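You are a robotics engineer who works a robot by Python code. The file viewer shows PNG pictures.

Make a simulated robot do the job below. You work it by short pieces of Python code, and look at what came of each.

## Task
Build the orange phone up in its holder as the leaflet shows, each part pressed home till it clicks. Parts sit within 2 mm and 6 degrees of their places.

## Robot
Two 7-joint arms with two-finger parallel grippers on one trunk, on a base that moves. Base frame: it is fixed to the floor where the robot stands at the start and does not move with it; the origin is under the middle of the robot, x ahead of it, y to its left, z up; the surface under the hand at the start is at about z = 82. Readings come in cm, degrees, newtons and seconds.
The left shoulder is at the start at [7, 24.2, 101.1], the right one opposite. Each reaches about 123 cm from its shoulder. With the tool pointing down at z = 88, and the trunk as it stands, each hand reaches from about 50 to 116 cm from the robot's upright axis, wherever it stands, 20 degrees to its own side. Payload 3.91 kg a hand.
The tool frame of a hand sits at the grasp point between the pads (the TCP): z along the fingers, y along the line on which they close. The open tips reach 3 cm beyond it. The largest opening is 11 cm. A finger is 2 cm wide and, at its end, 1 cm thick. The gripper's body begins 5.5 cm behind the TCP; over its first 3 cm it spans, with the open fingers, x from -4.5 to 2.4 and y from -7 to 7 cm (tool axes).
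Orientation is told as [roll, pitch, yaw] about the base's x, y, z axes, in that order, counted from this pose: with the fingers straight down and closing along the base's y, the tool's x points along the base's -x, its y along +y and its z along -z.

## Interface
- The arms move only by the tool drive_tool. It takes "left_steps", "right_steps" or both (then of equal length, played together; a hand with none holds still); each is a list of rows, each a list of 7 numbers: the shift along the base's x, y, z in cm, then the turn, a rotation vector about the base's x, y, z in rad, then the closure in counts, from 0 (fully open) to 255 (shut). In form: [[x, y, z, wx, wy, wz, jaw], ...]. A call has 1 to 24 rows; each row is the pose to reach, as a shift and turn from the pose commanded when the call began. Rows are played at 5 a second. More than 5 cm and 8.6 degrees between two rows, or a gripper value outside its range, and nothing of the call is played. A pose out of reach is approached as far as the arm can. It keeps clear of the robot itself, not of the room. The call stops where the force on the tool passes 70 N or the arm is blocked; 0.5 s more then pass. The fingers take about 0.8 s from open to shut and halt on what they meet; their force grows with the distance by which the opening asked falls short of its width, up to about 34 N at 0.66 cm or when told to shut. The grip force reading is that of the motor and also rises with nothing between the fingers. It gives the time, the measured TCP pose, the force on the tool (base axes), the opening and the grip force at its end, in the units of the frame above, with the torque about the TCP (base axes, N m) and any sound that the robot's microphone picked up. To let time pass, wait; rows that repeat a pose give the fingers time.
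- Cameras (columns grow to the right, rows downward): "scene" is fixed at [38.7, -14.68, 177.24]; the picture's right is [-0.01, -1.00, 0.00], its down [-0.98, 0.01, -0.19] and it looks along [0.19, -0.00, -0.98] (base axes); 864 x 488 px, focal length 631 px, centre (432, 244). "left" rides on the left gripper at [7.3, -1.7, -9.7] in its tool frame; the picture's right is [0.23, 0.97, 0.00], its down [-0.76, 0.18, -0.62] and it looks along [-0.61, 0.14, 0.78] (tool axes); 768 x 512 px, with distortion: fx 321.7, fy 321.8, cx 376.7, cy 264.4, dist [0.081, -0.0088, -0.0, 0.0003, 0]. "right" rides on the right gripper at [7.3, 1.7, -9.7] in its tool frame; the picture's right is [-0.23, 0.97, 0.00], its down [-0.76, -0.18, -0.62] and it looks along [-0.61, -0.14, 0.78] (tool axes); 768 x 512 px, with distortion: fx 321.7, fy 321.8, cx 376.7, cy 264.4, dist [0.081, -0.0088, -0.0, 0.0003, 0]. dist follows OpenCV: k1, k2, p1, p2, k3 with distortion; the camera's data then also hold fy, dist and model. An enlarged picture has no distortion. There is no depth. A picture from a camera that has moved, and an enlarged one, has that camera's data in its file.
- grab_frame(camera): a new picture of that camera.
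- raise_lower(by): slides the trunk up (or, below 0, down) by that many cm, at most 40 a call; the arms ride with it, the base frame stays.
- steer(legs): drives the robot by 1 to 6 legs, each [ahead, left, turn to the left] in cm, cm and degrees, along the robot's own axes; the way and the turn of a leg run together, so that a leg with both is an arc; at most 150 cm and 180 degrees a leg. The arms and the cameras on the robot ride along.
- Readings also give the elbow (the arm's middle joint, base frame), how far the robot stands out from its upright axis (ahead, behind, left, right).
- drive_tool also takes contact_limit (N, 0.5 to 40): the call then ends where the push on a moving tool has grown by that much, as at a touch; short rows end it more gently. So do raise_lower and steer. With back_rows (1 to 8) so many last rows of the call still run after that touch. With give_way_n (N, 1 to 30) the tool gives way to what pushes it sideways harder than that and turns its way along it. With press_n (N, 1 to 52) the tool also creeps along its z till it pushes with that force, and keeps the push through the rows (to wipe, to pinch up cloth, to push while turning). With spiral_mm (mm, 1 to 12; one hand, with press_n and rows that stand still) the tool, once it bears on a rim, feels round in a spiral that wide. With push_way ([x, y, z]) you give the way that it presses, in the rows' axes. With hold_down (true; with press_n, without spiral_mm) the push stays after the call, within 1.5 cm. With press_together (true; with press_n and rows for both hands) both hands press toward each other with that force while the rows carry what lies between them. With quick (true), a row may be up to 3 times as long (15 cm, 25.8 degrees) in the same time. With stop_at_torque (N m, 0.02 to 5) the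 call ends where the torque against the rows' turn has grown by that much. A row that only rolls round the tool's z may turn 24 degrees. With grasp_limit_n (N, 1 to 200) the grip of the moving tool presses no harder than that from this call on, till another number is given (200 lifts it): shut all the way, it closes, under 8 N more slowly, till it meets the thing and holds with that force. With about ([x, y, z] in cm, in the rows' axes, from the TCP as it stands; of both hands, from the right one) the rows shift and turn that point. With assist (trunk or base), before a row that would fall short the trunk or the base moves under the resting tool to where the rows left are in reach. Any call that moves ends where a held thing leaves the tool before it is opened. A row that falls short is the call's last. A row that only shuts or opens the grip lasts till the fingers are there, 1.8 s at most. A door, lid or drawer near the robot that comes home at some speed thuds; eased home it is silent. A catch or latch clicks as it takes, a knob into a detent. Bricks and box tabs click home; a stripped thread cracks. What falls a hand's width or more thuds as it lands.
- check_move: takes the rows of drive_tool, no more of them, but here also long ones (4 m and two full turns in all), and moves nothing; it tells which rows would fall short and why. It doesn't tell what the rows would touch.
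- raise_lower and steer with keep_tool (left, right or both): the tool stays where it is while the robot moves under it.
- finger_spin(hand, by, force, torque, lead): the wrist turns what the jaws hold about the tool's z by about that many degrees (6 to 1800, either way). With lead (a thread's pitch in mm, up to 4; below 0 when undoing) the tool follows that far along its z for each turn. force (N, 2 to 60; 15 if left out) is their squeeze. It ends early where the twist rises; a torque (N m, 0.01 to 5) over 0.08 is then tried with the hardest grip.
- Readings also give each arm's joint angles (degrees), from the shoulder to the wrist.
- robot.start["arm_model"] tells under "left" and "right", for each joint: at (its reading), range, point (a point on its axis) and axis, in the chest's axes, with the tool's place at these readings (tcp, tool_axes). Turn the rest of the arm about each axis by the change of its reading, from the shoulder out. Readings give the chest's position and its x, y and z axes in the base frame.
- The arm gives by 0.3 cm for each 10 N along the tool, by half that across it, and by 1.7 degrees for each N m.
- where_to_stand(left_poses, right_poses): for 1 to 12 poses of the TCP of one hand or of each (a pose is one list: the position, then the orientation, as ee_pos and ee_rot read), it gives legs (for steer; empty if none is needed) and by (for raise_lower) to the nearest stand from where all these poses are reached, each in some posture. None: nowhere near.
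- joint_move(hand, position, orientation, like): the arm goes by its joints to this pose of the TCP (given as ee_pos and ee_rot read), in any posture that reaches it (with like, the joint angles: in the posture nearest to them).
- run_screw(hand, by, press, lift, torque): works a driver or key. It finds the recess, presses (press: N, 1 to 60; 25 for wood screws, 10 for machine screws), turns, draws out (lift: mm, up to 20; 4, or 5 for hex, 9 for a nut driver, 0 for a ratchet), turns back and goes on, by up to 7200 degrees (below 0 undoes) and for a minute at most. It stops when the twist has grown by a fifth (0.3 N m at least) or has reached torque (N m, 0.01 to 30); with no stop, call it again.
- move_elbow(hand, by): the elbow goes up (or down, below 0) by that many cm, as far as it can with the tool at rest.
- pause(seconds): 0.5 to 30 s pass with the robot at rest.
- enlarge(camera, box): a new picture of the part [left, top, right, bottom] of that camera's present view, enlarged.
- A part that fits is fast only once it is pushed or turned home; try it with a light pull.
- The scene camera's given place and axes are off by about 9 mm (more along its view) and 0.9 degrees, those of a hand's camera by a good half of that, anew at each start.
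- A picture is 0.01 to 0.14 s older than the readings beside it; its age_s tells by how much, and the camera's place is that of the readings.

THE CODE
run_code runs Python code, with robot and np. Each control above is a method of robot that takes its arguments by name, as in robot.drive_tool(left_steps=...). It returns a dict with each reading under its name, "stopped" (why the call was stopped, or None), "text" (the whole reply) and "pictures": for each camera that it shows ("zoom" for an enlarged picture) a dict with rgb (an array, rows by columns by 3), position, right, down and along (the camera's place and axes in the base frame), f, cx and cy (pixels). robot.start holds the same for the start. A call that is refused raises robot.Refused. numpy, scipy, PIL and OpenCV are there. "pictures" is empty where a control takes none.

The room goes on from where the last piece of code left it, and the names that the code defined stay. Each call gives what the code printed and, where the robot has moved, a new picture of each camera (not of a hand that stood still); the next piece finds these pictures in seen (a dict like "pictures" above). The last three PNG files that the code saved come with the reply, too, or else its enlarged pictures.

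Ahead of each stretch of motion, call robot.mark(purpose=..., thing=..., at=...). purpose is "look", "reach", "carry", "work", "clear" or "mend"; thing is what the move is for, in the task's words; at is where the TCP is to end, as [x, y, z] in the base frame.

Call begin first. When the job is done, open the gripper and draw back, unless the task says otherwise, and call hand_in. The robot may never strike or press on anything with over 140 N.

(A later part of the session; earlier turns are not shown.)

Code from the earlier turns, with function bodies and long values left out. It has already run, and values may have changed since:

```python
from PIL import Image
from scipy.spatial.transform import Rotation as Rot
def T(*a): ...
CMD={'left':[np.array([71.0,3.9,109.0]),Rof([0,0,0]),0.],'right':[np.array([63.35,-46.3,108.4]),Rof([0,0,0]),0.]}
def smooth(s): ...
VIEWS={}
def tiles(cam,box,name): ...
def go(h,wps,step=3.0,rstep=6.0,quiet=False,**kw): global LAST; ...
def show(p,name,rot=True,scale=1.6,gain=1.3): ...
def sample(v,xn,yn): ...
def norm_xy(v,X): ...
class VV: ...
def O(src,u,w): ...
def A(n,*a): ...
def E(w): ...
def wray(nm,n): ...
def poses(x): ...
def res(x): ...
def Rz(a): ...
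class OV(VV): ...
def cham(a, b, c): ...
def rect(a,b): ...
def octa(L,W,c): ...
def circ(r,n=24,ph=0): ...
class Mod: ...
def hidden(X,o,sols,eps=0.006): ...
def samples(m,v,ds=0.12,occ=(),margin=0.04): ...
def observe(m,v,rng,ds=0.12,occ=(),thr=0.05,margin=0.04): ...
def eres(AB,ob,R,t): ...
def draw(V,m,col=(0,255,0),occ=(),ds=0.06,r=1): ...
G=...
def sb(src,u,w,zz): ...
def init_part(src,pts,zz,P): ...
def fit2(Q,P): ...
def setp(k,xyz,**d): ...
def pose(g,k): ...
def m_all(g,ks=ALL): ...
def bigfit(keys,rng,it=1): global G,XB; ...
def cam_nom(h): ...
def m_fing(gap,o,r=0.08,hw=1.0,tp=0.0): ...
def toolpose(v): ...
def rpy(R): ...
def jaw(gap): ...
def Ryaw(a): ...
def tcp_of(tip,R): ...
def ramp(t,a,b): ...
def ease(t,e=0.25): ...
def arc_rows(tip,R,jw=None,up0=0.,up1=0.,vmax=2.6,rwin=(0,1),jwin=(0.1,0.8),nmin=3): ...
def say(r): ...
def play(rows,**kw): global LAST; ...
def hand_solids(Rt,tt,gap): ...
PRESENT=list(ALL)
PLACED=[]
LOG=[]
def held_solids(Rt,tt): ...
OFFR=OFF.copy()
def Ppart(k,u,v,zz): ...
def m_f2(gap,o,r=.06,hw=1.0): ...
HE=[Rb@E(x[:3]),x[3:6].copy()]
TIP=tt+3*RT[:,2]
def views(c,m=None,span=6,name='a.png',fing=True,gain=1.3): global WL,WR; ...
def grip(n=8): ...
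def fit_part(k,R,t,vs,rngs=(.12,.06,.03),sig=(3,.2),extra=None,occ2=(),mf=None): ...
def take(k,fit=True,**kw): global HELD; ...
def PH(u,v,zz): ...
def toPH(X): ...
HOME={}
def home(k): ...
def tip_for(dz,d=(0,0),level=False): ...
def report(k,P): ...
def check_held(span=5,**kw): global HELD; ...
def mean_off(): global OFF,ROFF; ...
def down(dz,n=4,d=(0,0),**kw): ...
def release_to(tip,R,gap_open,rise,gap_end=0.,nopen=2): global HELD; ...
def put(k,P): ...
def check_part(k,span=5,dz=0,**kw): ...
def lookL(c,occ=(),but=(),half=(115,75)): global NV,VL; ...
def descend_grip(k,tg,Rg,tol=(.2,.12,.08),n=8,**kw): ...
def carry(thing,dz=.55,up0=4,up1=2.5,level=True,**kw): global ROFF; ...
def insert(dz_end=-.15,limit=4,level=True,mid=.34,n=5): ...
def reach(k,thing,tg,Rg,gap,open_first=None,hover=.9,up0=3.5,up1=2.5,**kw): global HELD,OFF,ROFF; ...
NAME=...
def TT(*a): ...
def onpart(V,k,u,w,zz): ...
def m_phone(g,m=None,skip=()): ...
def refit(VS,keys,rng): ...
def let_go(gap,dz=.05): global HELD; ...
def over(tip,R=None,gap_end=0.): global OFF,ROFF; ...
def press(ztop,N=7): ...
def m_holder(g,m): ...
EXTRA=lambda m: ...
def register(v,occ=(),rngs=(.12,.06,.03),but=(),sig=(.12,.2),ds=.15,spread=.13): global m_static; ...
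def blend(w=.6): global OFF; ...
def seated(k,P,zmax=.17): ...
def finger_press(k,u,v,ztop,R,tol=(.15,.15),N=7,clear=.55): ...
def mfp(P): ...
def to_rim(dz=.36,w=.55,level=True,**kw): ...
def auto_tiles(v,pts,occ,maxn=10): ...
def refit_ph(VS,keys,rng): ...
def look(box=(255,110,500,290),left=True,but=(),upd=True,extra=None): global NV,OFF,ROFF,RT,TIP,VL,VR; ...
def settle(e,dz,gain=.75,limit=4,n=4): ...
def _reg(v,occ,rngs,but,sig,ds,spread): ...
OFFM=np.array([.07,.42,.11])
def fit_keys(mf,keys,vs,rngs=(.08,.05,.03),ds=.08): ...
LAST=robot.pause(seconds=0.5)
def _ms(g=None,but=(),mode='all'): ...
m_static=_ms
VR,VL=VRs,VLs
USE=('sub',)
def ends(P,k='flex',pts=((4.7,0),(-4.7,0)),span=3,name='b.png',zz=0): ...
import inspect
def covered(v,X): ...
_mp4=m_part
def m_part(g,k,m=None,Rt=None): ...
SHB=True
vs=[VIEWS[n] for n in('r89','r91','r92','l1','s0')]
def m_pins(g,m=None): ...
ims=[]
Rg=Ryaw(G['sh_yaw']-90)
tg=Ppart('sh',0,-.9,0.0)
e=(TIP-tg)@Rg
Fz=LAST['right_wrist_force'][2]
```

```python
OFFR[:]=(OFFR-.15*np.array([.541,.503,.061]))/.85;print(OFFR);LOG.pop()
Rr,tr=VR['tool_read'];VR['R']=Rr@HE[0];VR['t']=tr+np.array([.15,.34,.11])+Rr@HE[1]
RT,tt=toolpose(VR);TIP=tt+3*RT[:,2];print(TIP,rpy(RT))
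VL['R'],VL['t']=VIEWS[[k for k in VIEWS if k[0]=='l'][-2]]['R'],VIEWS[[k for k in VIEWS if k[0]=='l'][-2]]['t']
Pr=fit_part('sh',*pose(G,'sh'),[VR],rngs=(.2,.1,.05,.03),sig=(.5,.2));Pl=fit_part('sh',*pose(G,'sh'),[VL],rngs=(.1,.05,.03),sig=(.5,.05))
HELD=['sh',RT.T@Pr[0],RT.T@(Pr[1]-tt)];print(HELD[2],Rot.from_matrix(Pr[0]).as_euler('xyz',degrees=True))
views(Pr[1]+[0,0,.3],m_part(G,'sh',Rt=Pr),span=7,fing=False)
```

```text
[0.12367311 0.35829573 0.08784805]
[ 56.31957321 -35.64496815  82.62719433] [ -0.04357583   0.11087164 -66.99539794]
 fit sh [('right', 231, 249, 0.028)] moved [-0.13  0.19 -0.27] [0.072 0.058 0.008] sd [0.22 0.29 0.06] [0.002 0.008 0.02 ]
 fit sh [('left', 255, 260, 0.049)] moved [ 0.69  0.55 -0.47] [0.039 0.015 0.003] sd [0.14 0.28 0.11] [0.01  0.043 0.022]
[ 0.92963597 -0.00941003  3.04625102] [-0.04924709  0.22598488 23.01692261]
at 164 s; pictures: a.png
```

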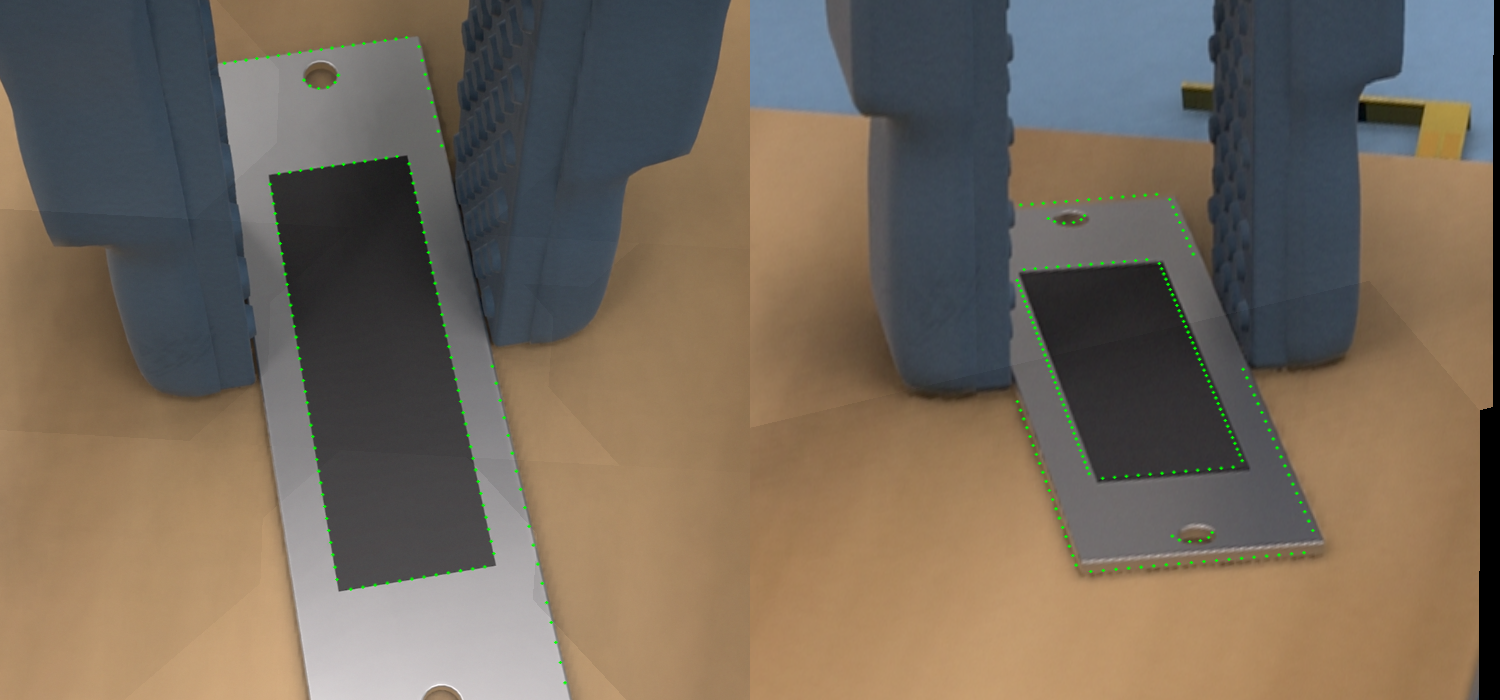

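```python
for b in('b1','b2','b3'):
    if b in PRESENT: PRESENT.remove(b)
MODE='phone';OFF=OFFM.copy()
P_=carry(NAME['sh'],dz=.8,up0=4.5,up1=2.5,vmax=2.0)
```

```text
19 [  0.    0.  -87.2] every row is in reach
time_s: 169.2 | ee_pos: [68.28, -18.5, 88.02] | ee_rot: [0.0, -0.2, -87.1] | wrist_force: [0.3, 0.0, -0.2] | ft_torque: [0.03, 0.02, -0.05] | finger_gap: 2.15 | finger_force: 9.6 | joint angles: [-49.6, 140.3, 47.1, 116.6, 112.1, -65.4, 147.6] | right joints allow a turn about the tool's z of: [30.0, -320.0]
 reg right [261, 292, 467, 119, 246] 765 inl 0.95 med mm 0.014 [-0.04  0.13  0.03] [-0.09  0.15 -0.05]
 tip [ 68.395 -18.076  85.183] rpy [ -0.14  -0.24 -87.03] | vs cmd [0.055 0.627 0.146] [-0.25  0.13  0.17] | vs cam read [0.015 0.5   0.046]
 reg left [305, 305, 305, 152, 150] 522 inl 0.86 med mm 0.036 [ 0.   -0.02  0.04] [-0.02  0.07 -0.03]
 fit sh [('right', 249, 249, 0.032), ('left', 187, 190, 0.052)] moved [ 0.21 -0.74  0.02] [0.002 0.002 0.016] sd [0.05 0.22 0.05] [0.002 0.002 0.003]
 in tool [ 0.932 -0.006  3.03 ] tip in phone [ 4.547 -0.735  1.502]
 sh vs home: duvz [-0.011  0.197  0.849] rot [-0.24 -0.43  0.18]
at 169 s; pictures: scene, right, a.png
```

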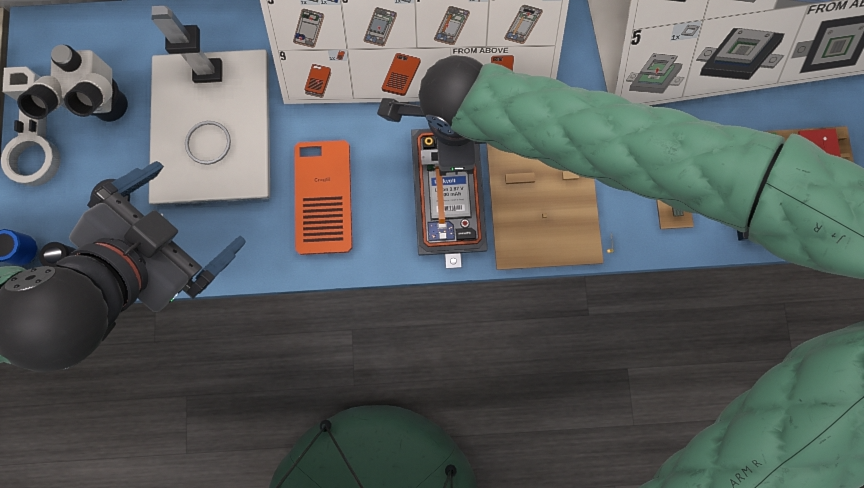

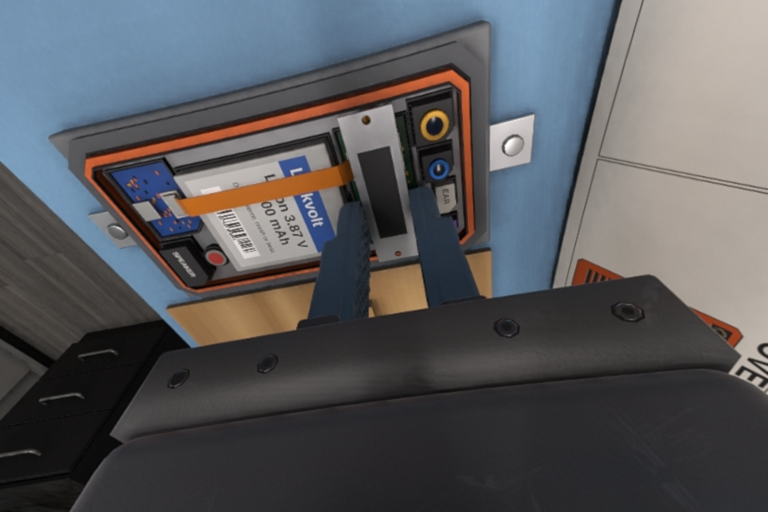

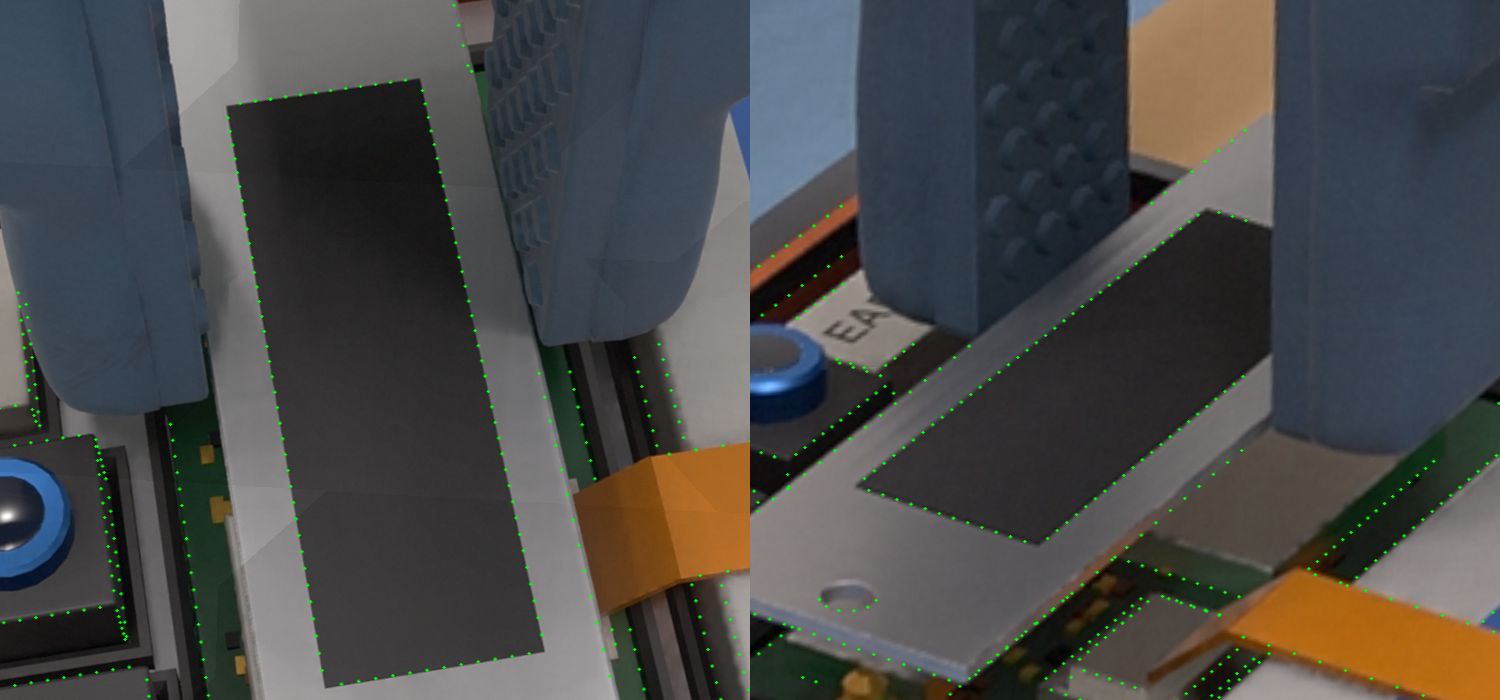

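```python
P_,e=to_rim(dz=.42,w=.6,span=9)
ends(P_,'sh',pts=((0,3.35),(0,-3.35)),span=2.2)
```

```text
time_s: 170.3 | ee_pos: [68.46, -18.72, 87.91] | ee_rot: [-0.1, 0.4, -87.7] | wrist_force: [0.4, 0.2, 0.2] | ft_torque: [0.02, 0.0, 0.04] | finger_gap: 2.15 | finger_force: 9.4 | joint angles: [-49.8, 139.9, 46.9, 116.5, 112.1, -65.0, 147.7] | right joints allow a turn about the tool's z of: [30.0, -320.0]
 reg right [458, 233, 285, 277, 459] 748 inl 0.96 med mm 0.014 [-0.    0.07 -0.07] [-0.05 -0.06 -0.05]
 tip [ 68.442 -18.27   84.906] rpy [ -0.18   0.25 -87.55] | vs cmd [0.101 0.534 0.287] [-0.01  0.32 -0.17] | vs cam read [0.031 0.324 0.033]
 reg left [311, 311, 311, 155, 155] 530 inl 0.87 med mm 0.032 [ 0.   -0.    0.03] [-0.01  0.06 -0.03]
 fit sh [('right', 243, 249, 0.033), ('left', 189, 190, 0.049)] moved [ 0.01 -0.08  0.02] [0.001 0.003 0.004] sd [0.05 0.22 0.05] [0.002 0.002 0.003]
 in tool [ 0.935 -0.004  3.025] tip in phone [ 4.585 -0.931  1.225]
 sh vs home: duvz [0.036 0.003 0.584] rot [ 0.26 -0.48 -0.32]
at 170 s; pictures: scene, a.png, b.png
```

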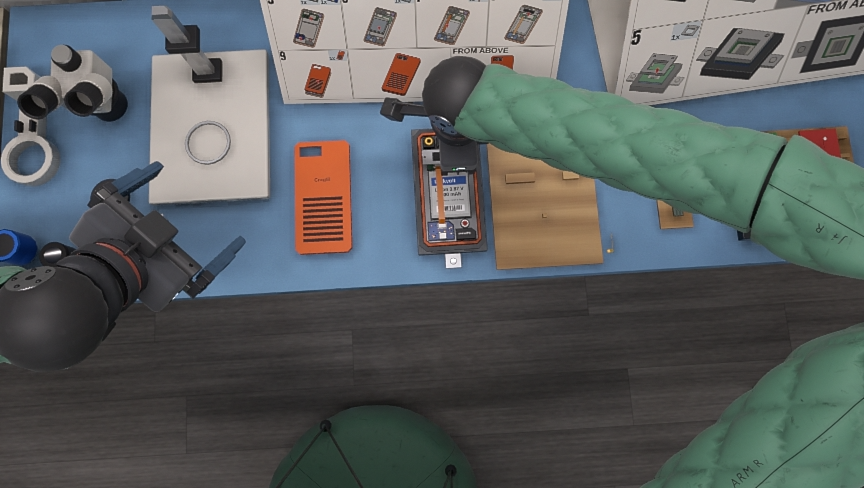

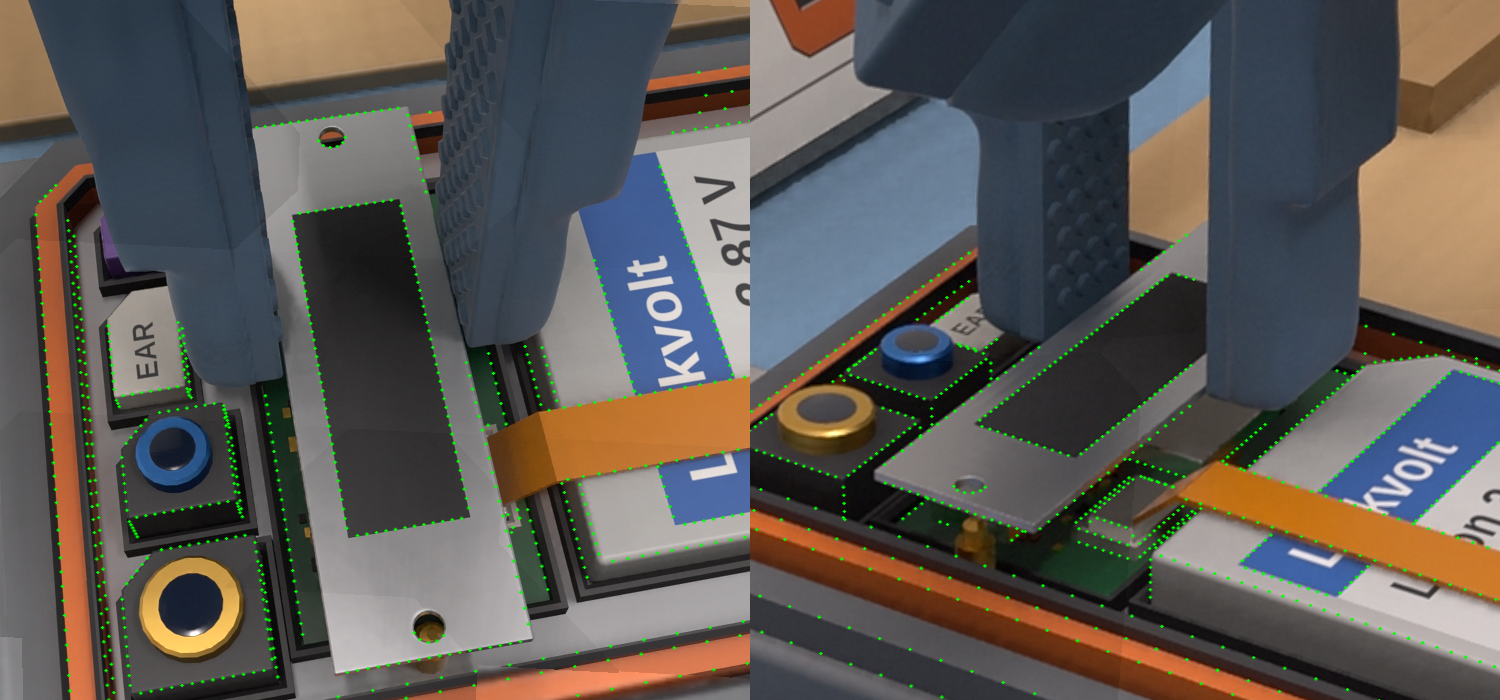

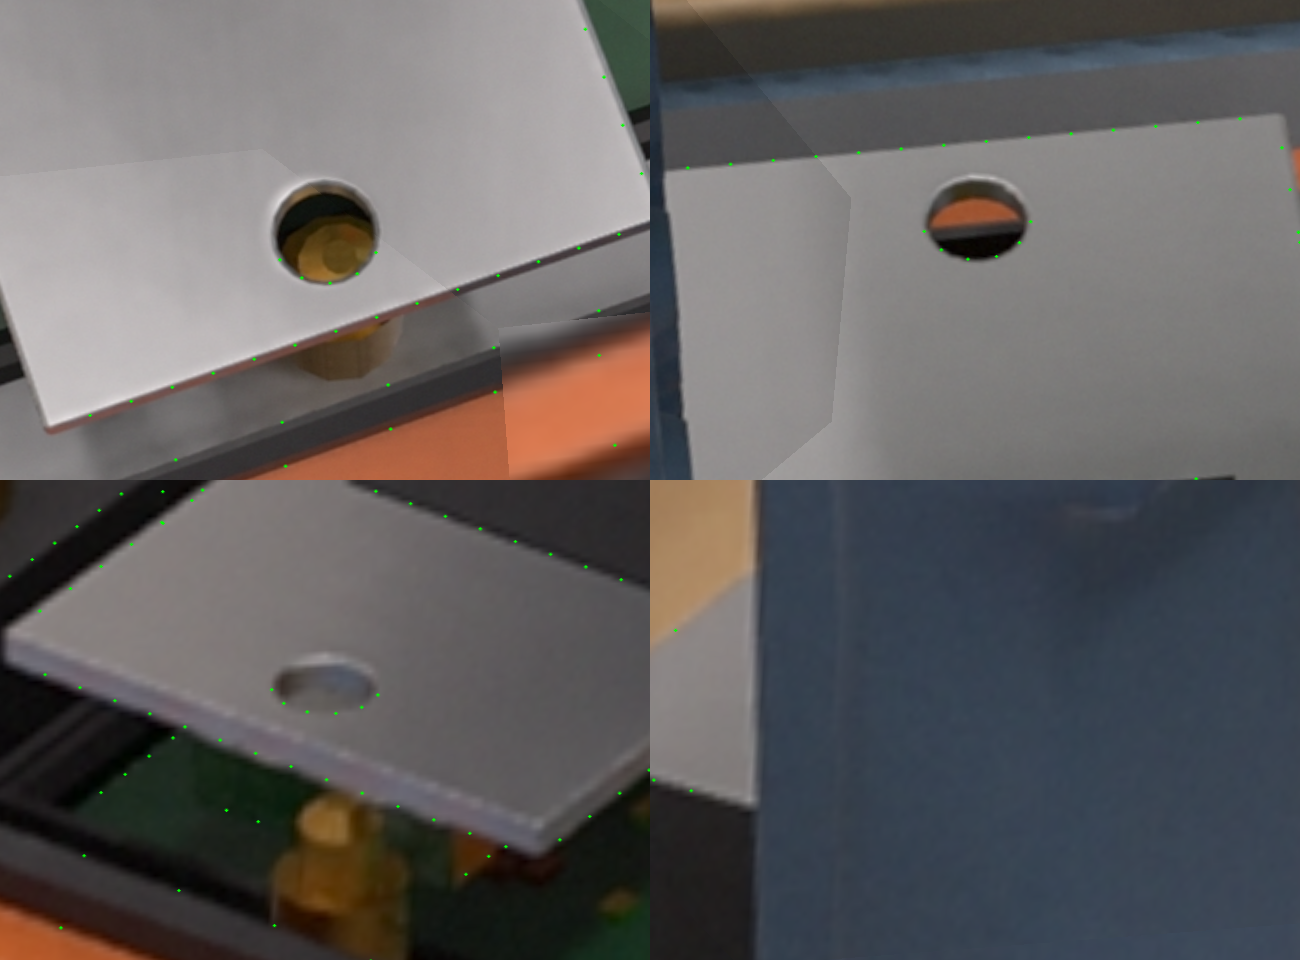

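```python
down(.37,4,d=(-.005,.02),contact_limit=4);look();P_=check_held(span=9,rngs=(.05,.035,.025),sig=(1.5,.05))
ends(P_,'sh',pts=((0,3.35),(0,-3.35)),span=2.2)
```

```text
time_s: 171.3 | ee_pos: [68.32, -18.53, 87.56] | ee_rot: [-0.1, 0.3, -87.6] | wrist_force: [-0.3, 1.5, 1.7] | ft_torque: [0.03, 0.01, -0.04] | finger_gap: 2.15 | finger_force: 9.5 | joint angles: [-50.0, 140.1, 46.8, 116.6, 111.9, -64.7, 147.9] | right joints allow a turn about the tool's z of: [30.0, -320.0]
 reg right [447, 275, 447, 144, 249] 743 inl 0.94 med mm 0.017 [-0.02  0.03 -0.03] [-0.06  0.07 -0.06]
 tip [ 68.439 -18.194  84.603] rpy [ -0.17   0.2  -87.54] | vs cmd [0.103 0.593 0.354] [-0.05  0.31 -0.16] | vs cam read [0.026 0.436 0.016]
 reg left [316, 316, 316, 152, 312] 536 inl 0.87 med mm 0.039 [ 0.02 -0.03  0.02] [-0.02  0.06 -0.03]
 fit sh [('right', 240, 248, 0.034), ('left', 186, 188, 0.033)] moved [0.27 0.01 0.03] [-0.    -0.017  0.001] sd [0.05 0.21 0.05] [0.002 0.002 0.003]
 in tool [ 0.918 -0.005  3.024] tip in phone [ 4.586 -0.855  0.922]
 sh vs home: duvz [0.036 0.064 0.282] rot [ 0.49 -0.49 -0.28]
at 171 s; pictures: scene, right, a.png, b.png
```

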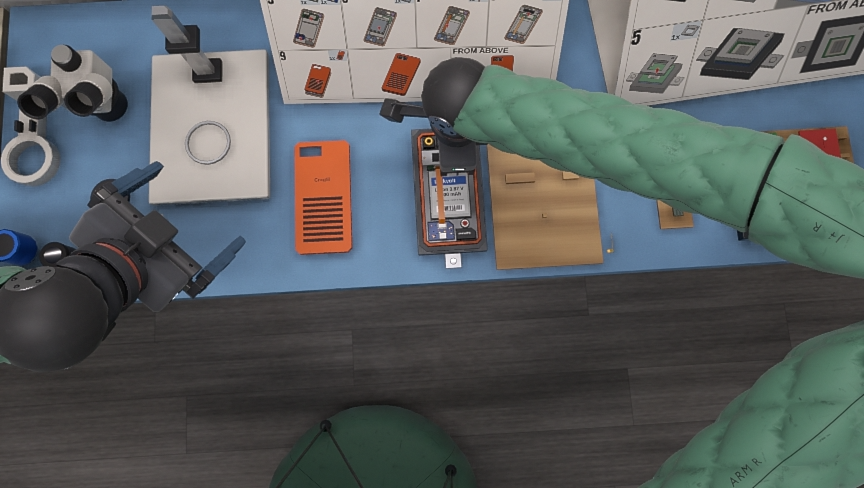

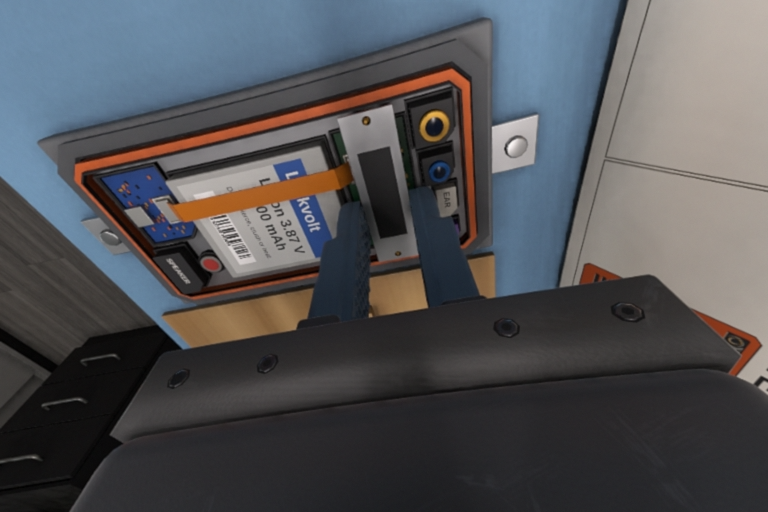

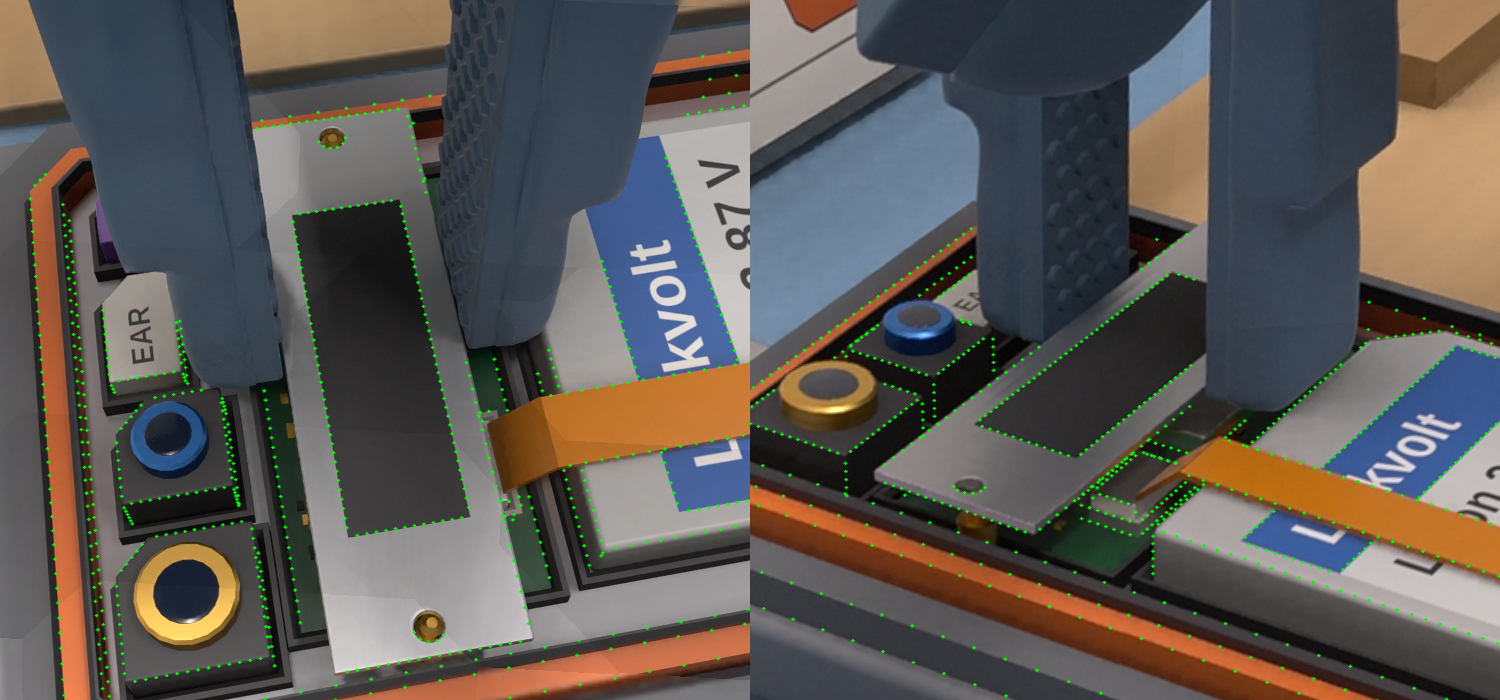

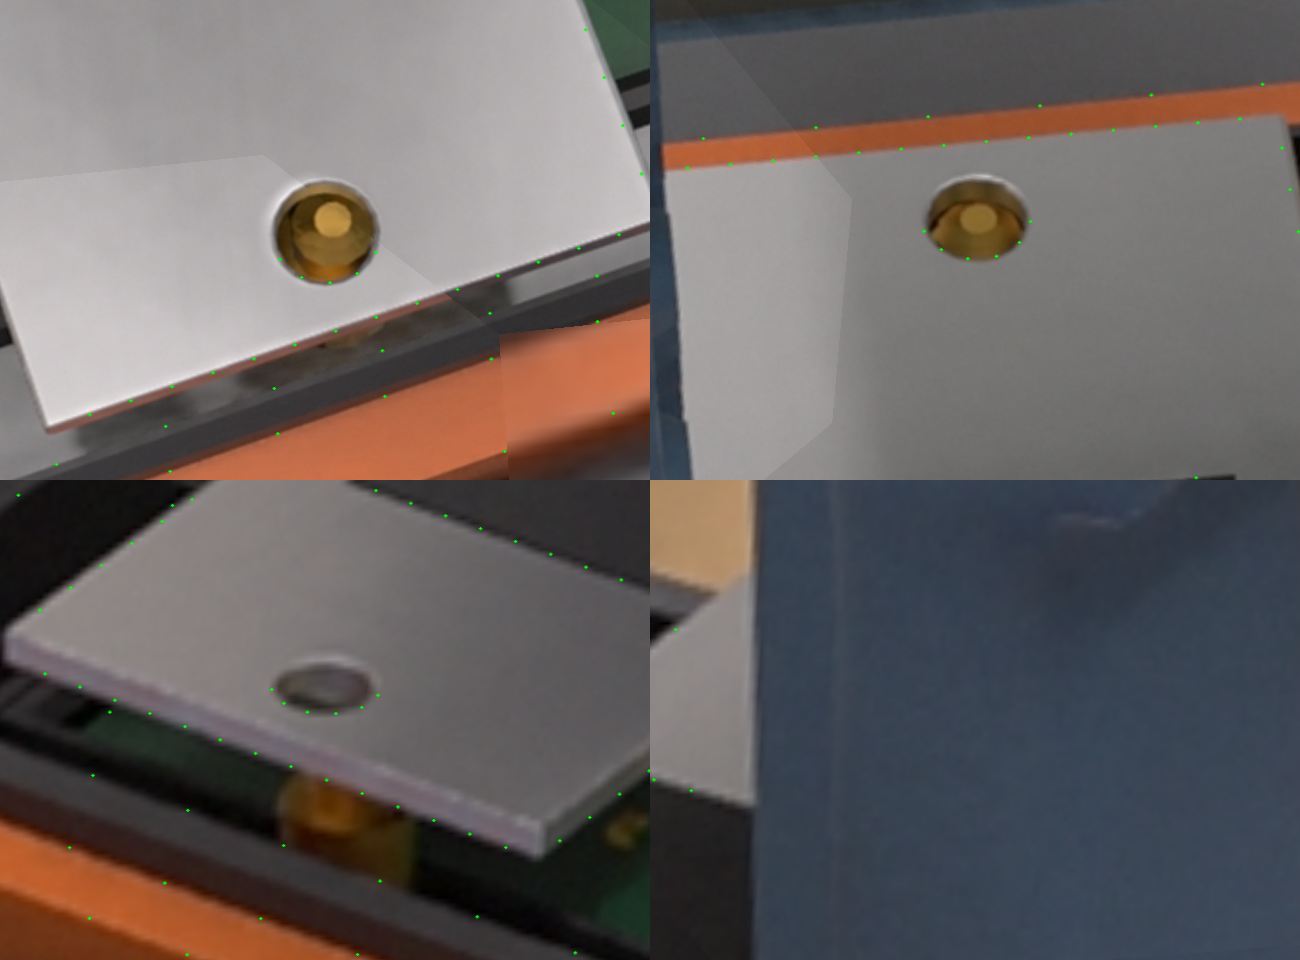

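```python
robot.mark(purpose='clear',thing=NAME['sh'],at=(CMD['right'][0]+[0,0,.1]).round(1).tolist())
let_go(2.55,.1)
look(but=('sh',))
P_=check_part('sh',dz=.15,span=9)
ends(P_,'sh',pts=((0,3.35),(0,-3.35)),span=2.2)
```

```text
time_s: 172.1 | ee_pos: [68.34, -18.52, 87.55] | ee_rot: [-0.2, 0.2, -87.6] | wrist_force: [-0.1, 0.8, 1.7] | ft_torque: [0.02, 0.03, -0.04] | finger_gap: 2.52 | finger_force: 0.0 | joint angles: [-50.0, 140.2, 46.8, 116.5, 112.0, -64.8, 147.8] | right joints allow a turn about the tool's z of: [30.0, -320.0]
 reg right [445, 274, 316, 234, 145] 745 inl 0.92 med mm 0.018 [-0.   -0.02 -0.03] [0.01 0.07 0.07]
 tip [ 68.49  -18.199  84.599] rpy [ -0.31   0.13 -87.47] | vs cmd [0.161 0.592 0.251] [-0.13  0.45 -0.08] | vs cam read [0.095 0.454 0.136]
 reg left [301, 300, 299, 142, 130] 570 inl 0.78 med mm 0.040 [-0.02  0.03  0.08] [ 0.01  0.04 -0.04]
 fit sh [('right', 232, 232, 0.039), ('left', 187, 188, 0.044)] moved [-0.04 -0.41 -0.03] [ 0.008 -0.029 -0.049] sd [0.05 0.21 0.06] [0.002 0.002 0.003]
 sh vs home: duvz [ 0.007 -0.029  0.101] rot [-0.06 -0.41 -0.03]
 tip in phone [ 4.636 -0.863  0.919]
at 172 s; pictures: scene, right, a.png, b.png
```

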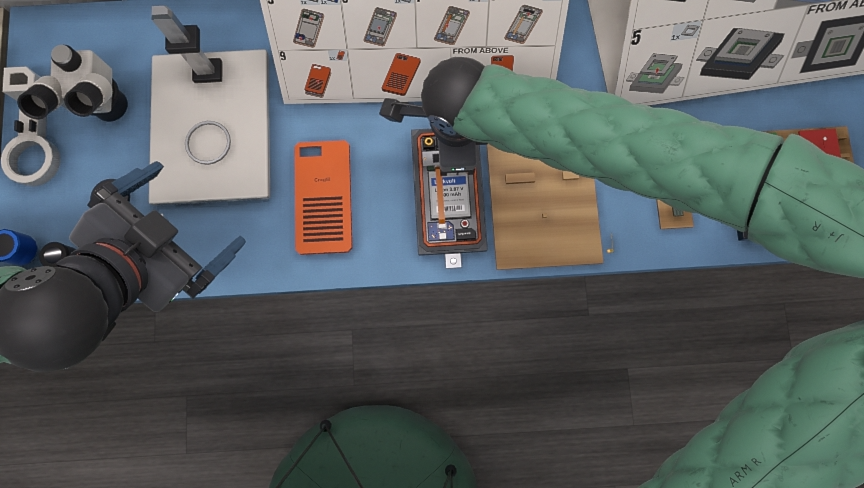

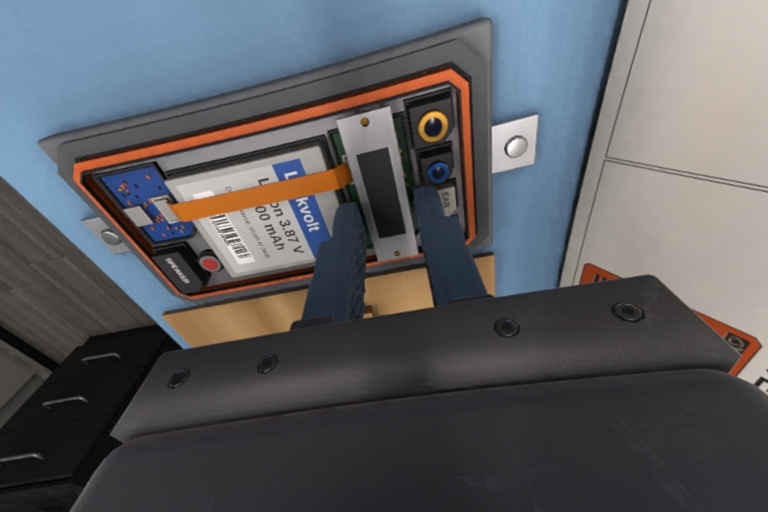

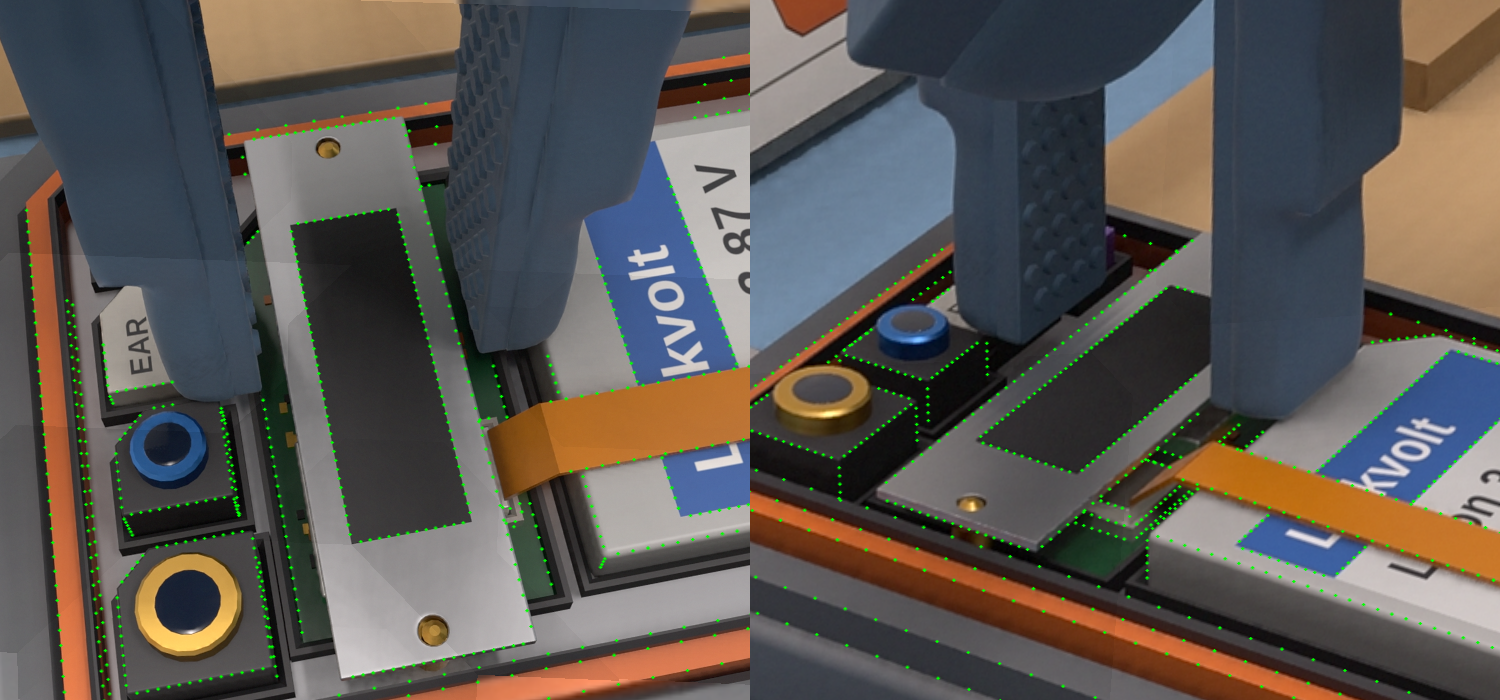

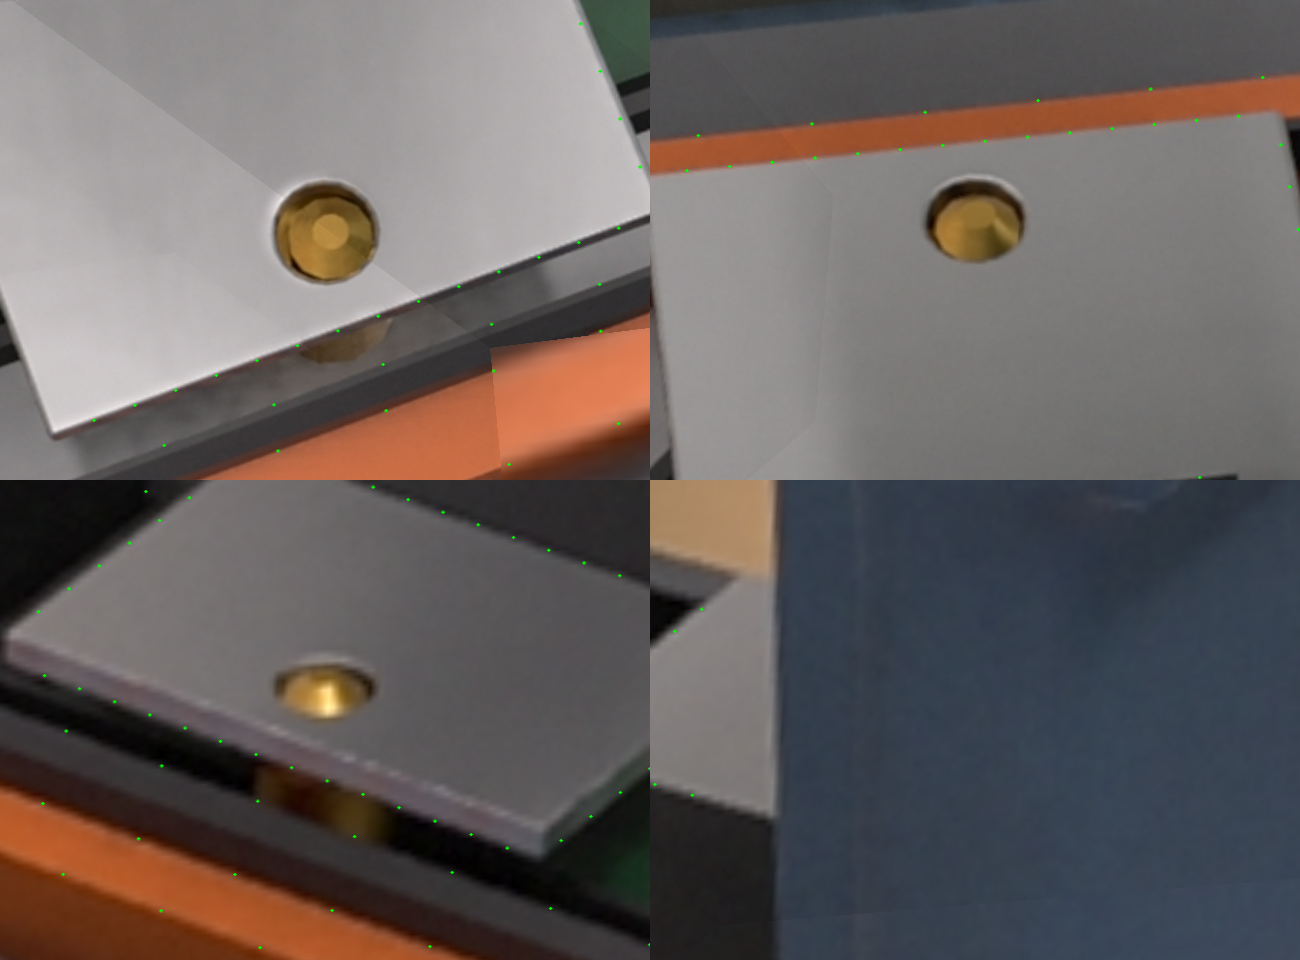

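```python
finger_press('sh',4.55,0,.76,Ryaw(G['pyaw']-90),tol=(.22,.3),N=9,clear=.7)
P_=check_part('sh',dz=.0,span=9)
ends(P_,'sh',pts=((0,3.35),(0,-3.35)),span=2.2)
```

```text
time_s: 173.6 | ee_pos: [68.29, -17.67, 88.2] | ee_rot: [-0.2, 0.2, -87.1] | wrist_force: [-0.9, -0.2, -1.0] | ft_torque: [-0.01, -0.01, -0.01] | finger_gap: 1.32 | finger_force: 0.1 | joint angles: [-49.6, 141.0, 47.2, 116.5, 112.7, -64.8, 148.0] | right joints allow a turn about the tool's z of: [20.0, -320.0]
 reg right [273, 140, 185, 169, 257] 585 inl 0.80 med mm 0.053 [ 0.08  0.1  -0.14] [0.04 0.01 0.06]
 tip [ 68.324 -17.045  85.226] rpy [ -0.14   0.38 -87.17] | vs cmd [0.041 0.698 0.195] [0.38 0.16 0.02] | vs cam read [0.091 0.413 0.123]
[4.52704851 0.29864016 1.5454354 ]
time_s: 175.7 | ee_pos: [68.4, -17.62, 87.33] | ee_rot: [-0.1, 0.2, -87.1] | wrist_force: [-0.2, 2.5, 7.6] | ft_torque: [0.04, 0.03, 0.01] | finger_gap: 0.0 | finger_force: 15.1 | joint angles: [-50.5, 141.0, 47.3, 116.4, 111.8, -64.5, 148.3] | right joints allow a turn about the tool's z of: [20.0, -320.0] | heard: snap
 reg right [467, 131, 193, 289, 332] 807 inl 0.90 med mm 0.019 [ 0.03  0.14 -0.01] [ 0.04 -0.03  0.04]
 tip [ 68.441 -17.189  84.443] rpy [ -0.13   0.07 -86.97] | vs cmd [0.157 0.57  0.495] [0.06 0.14 0.21] | vs cam read [0.1   0.373 0.117]
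 reg left [311, 311, 311, 153, 307] 533 inl 0.86 med mm 0.040 [-0.   -0.03  0.08] [-0.05  0.07 -0.01]
[4.63742266 0.14902766 0.76207641]
 fit sh [('right', 91, 91, 0.107), ('left', 156, 159, 0.044)] moved [ 0.07 -0.77  0.76] [ 0.023 -0.014 -0.019] sd [0.08 0.34 0.15] [0.005 0.004 0.005]
 sh vs home: duvz [ 0.024 -0.015 -0.019] rot [ 0.04 -0.77  0.76]
 tip in phone [4.637 0.149 0.762]
at 176 s; pictures: scene, right, a.png, b.png
```

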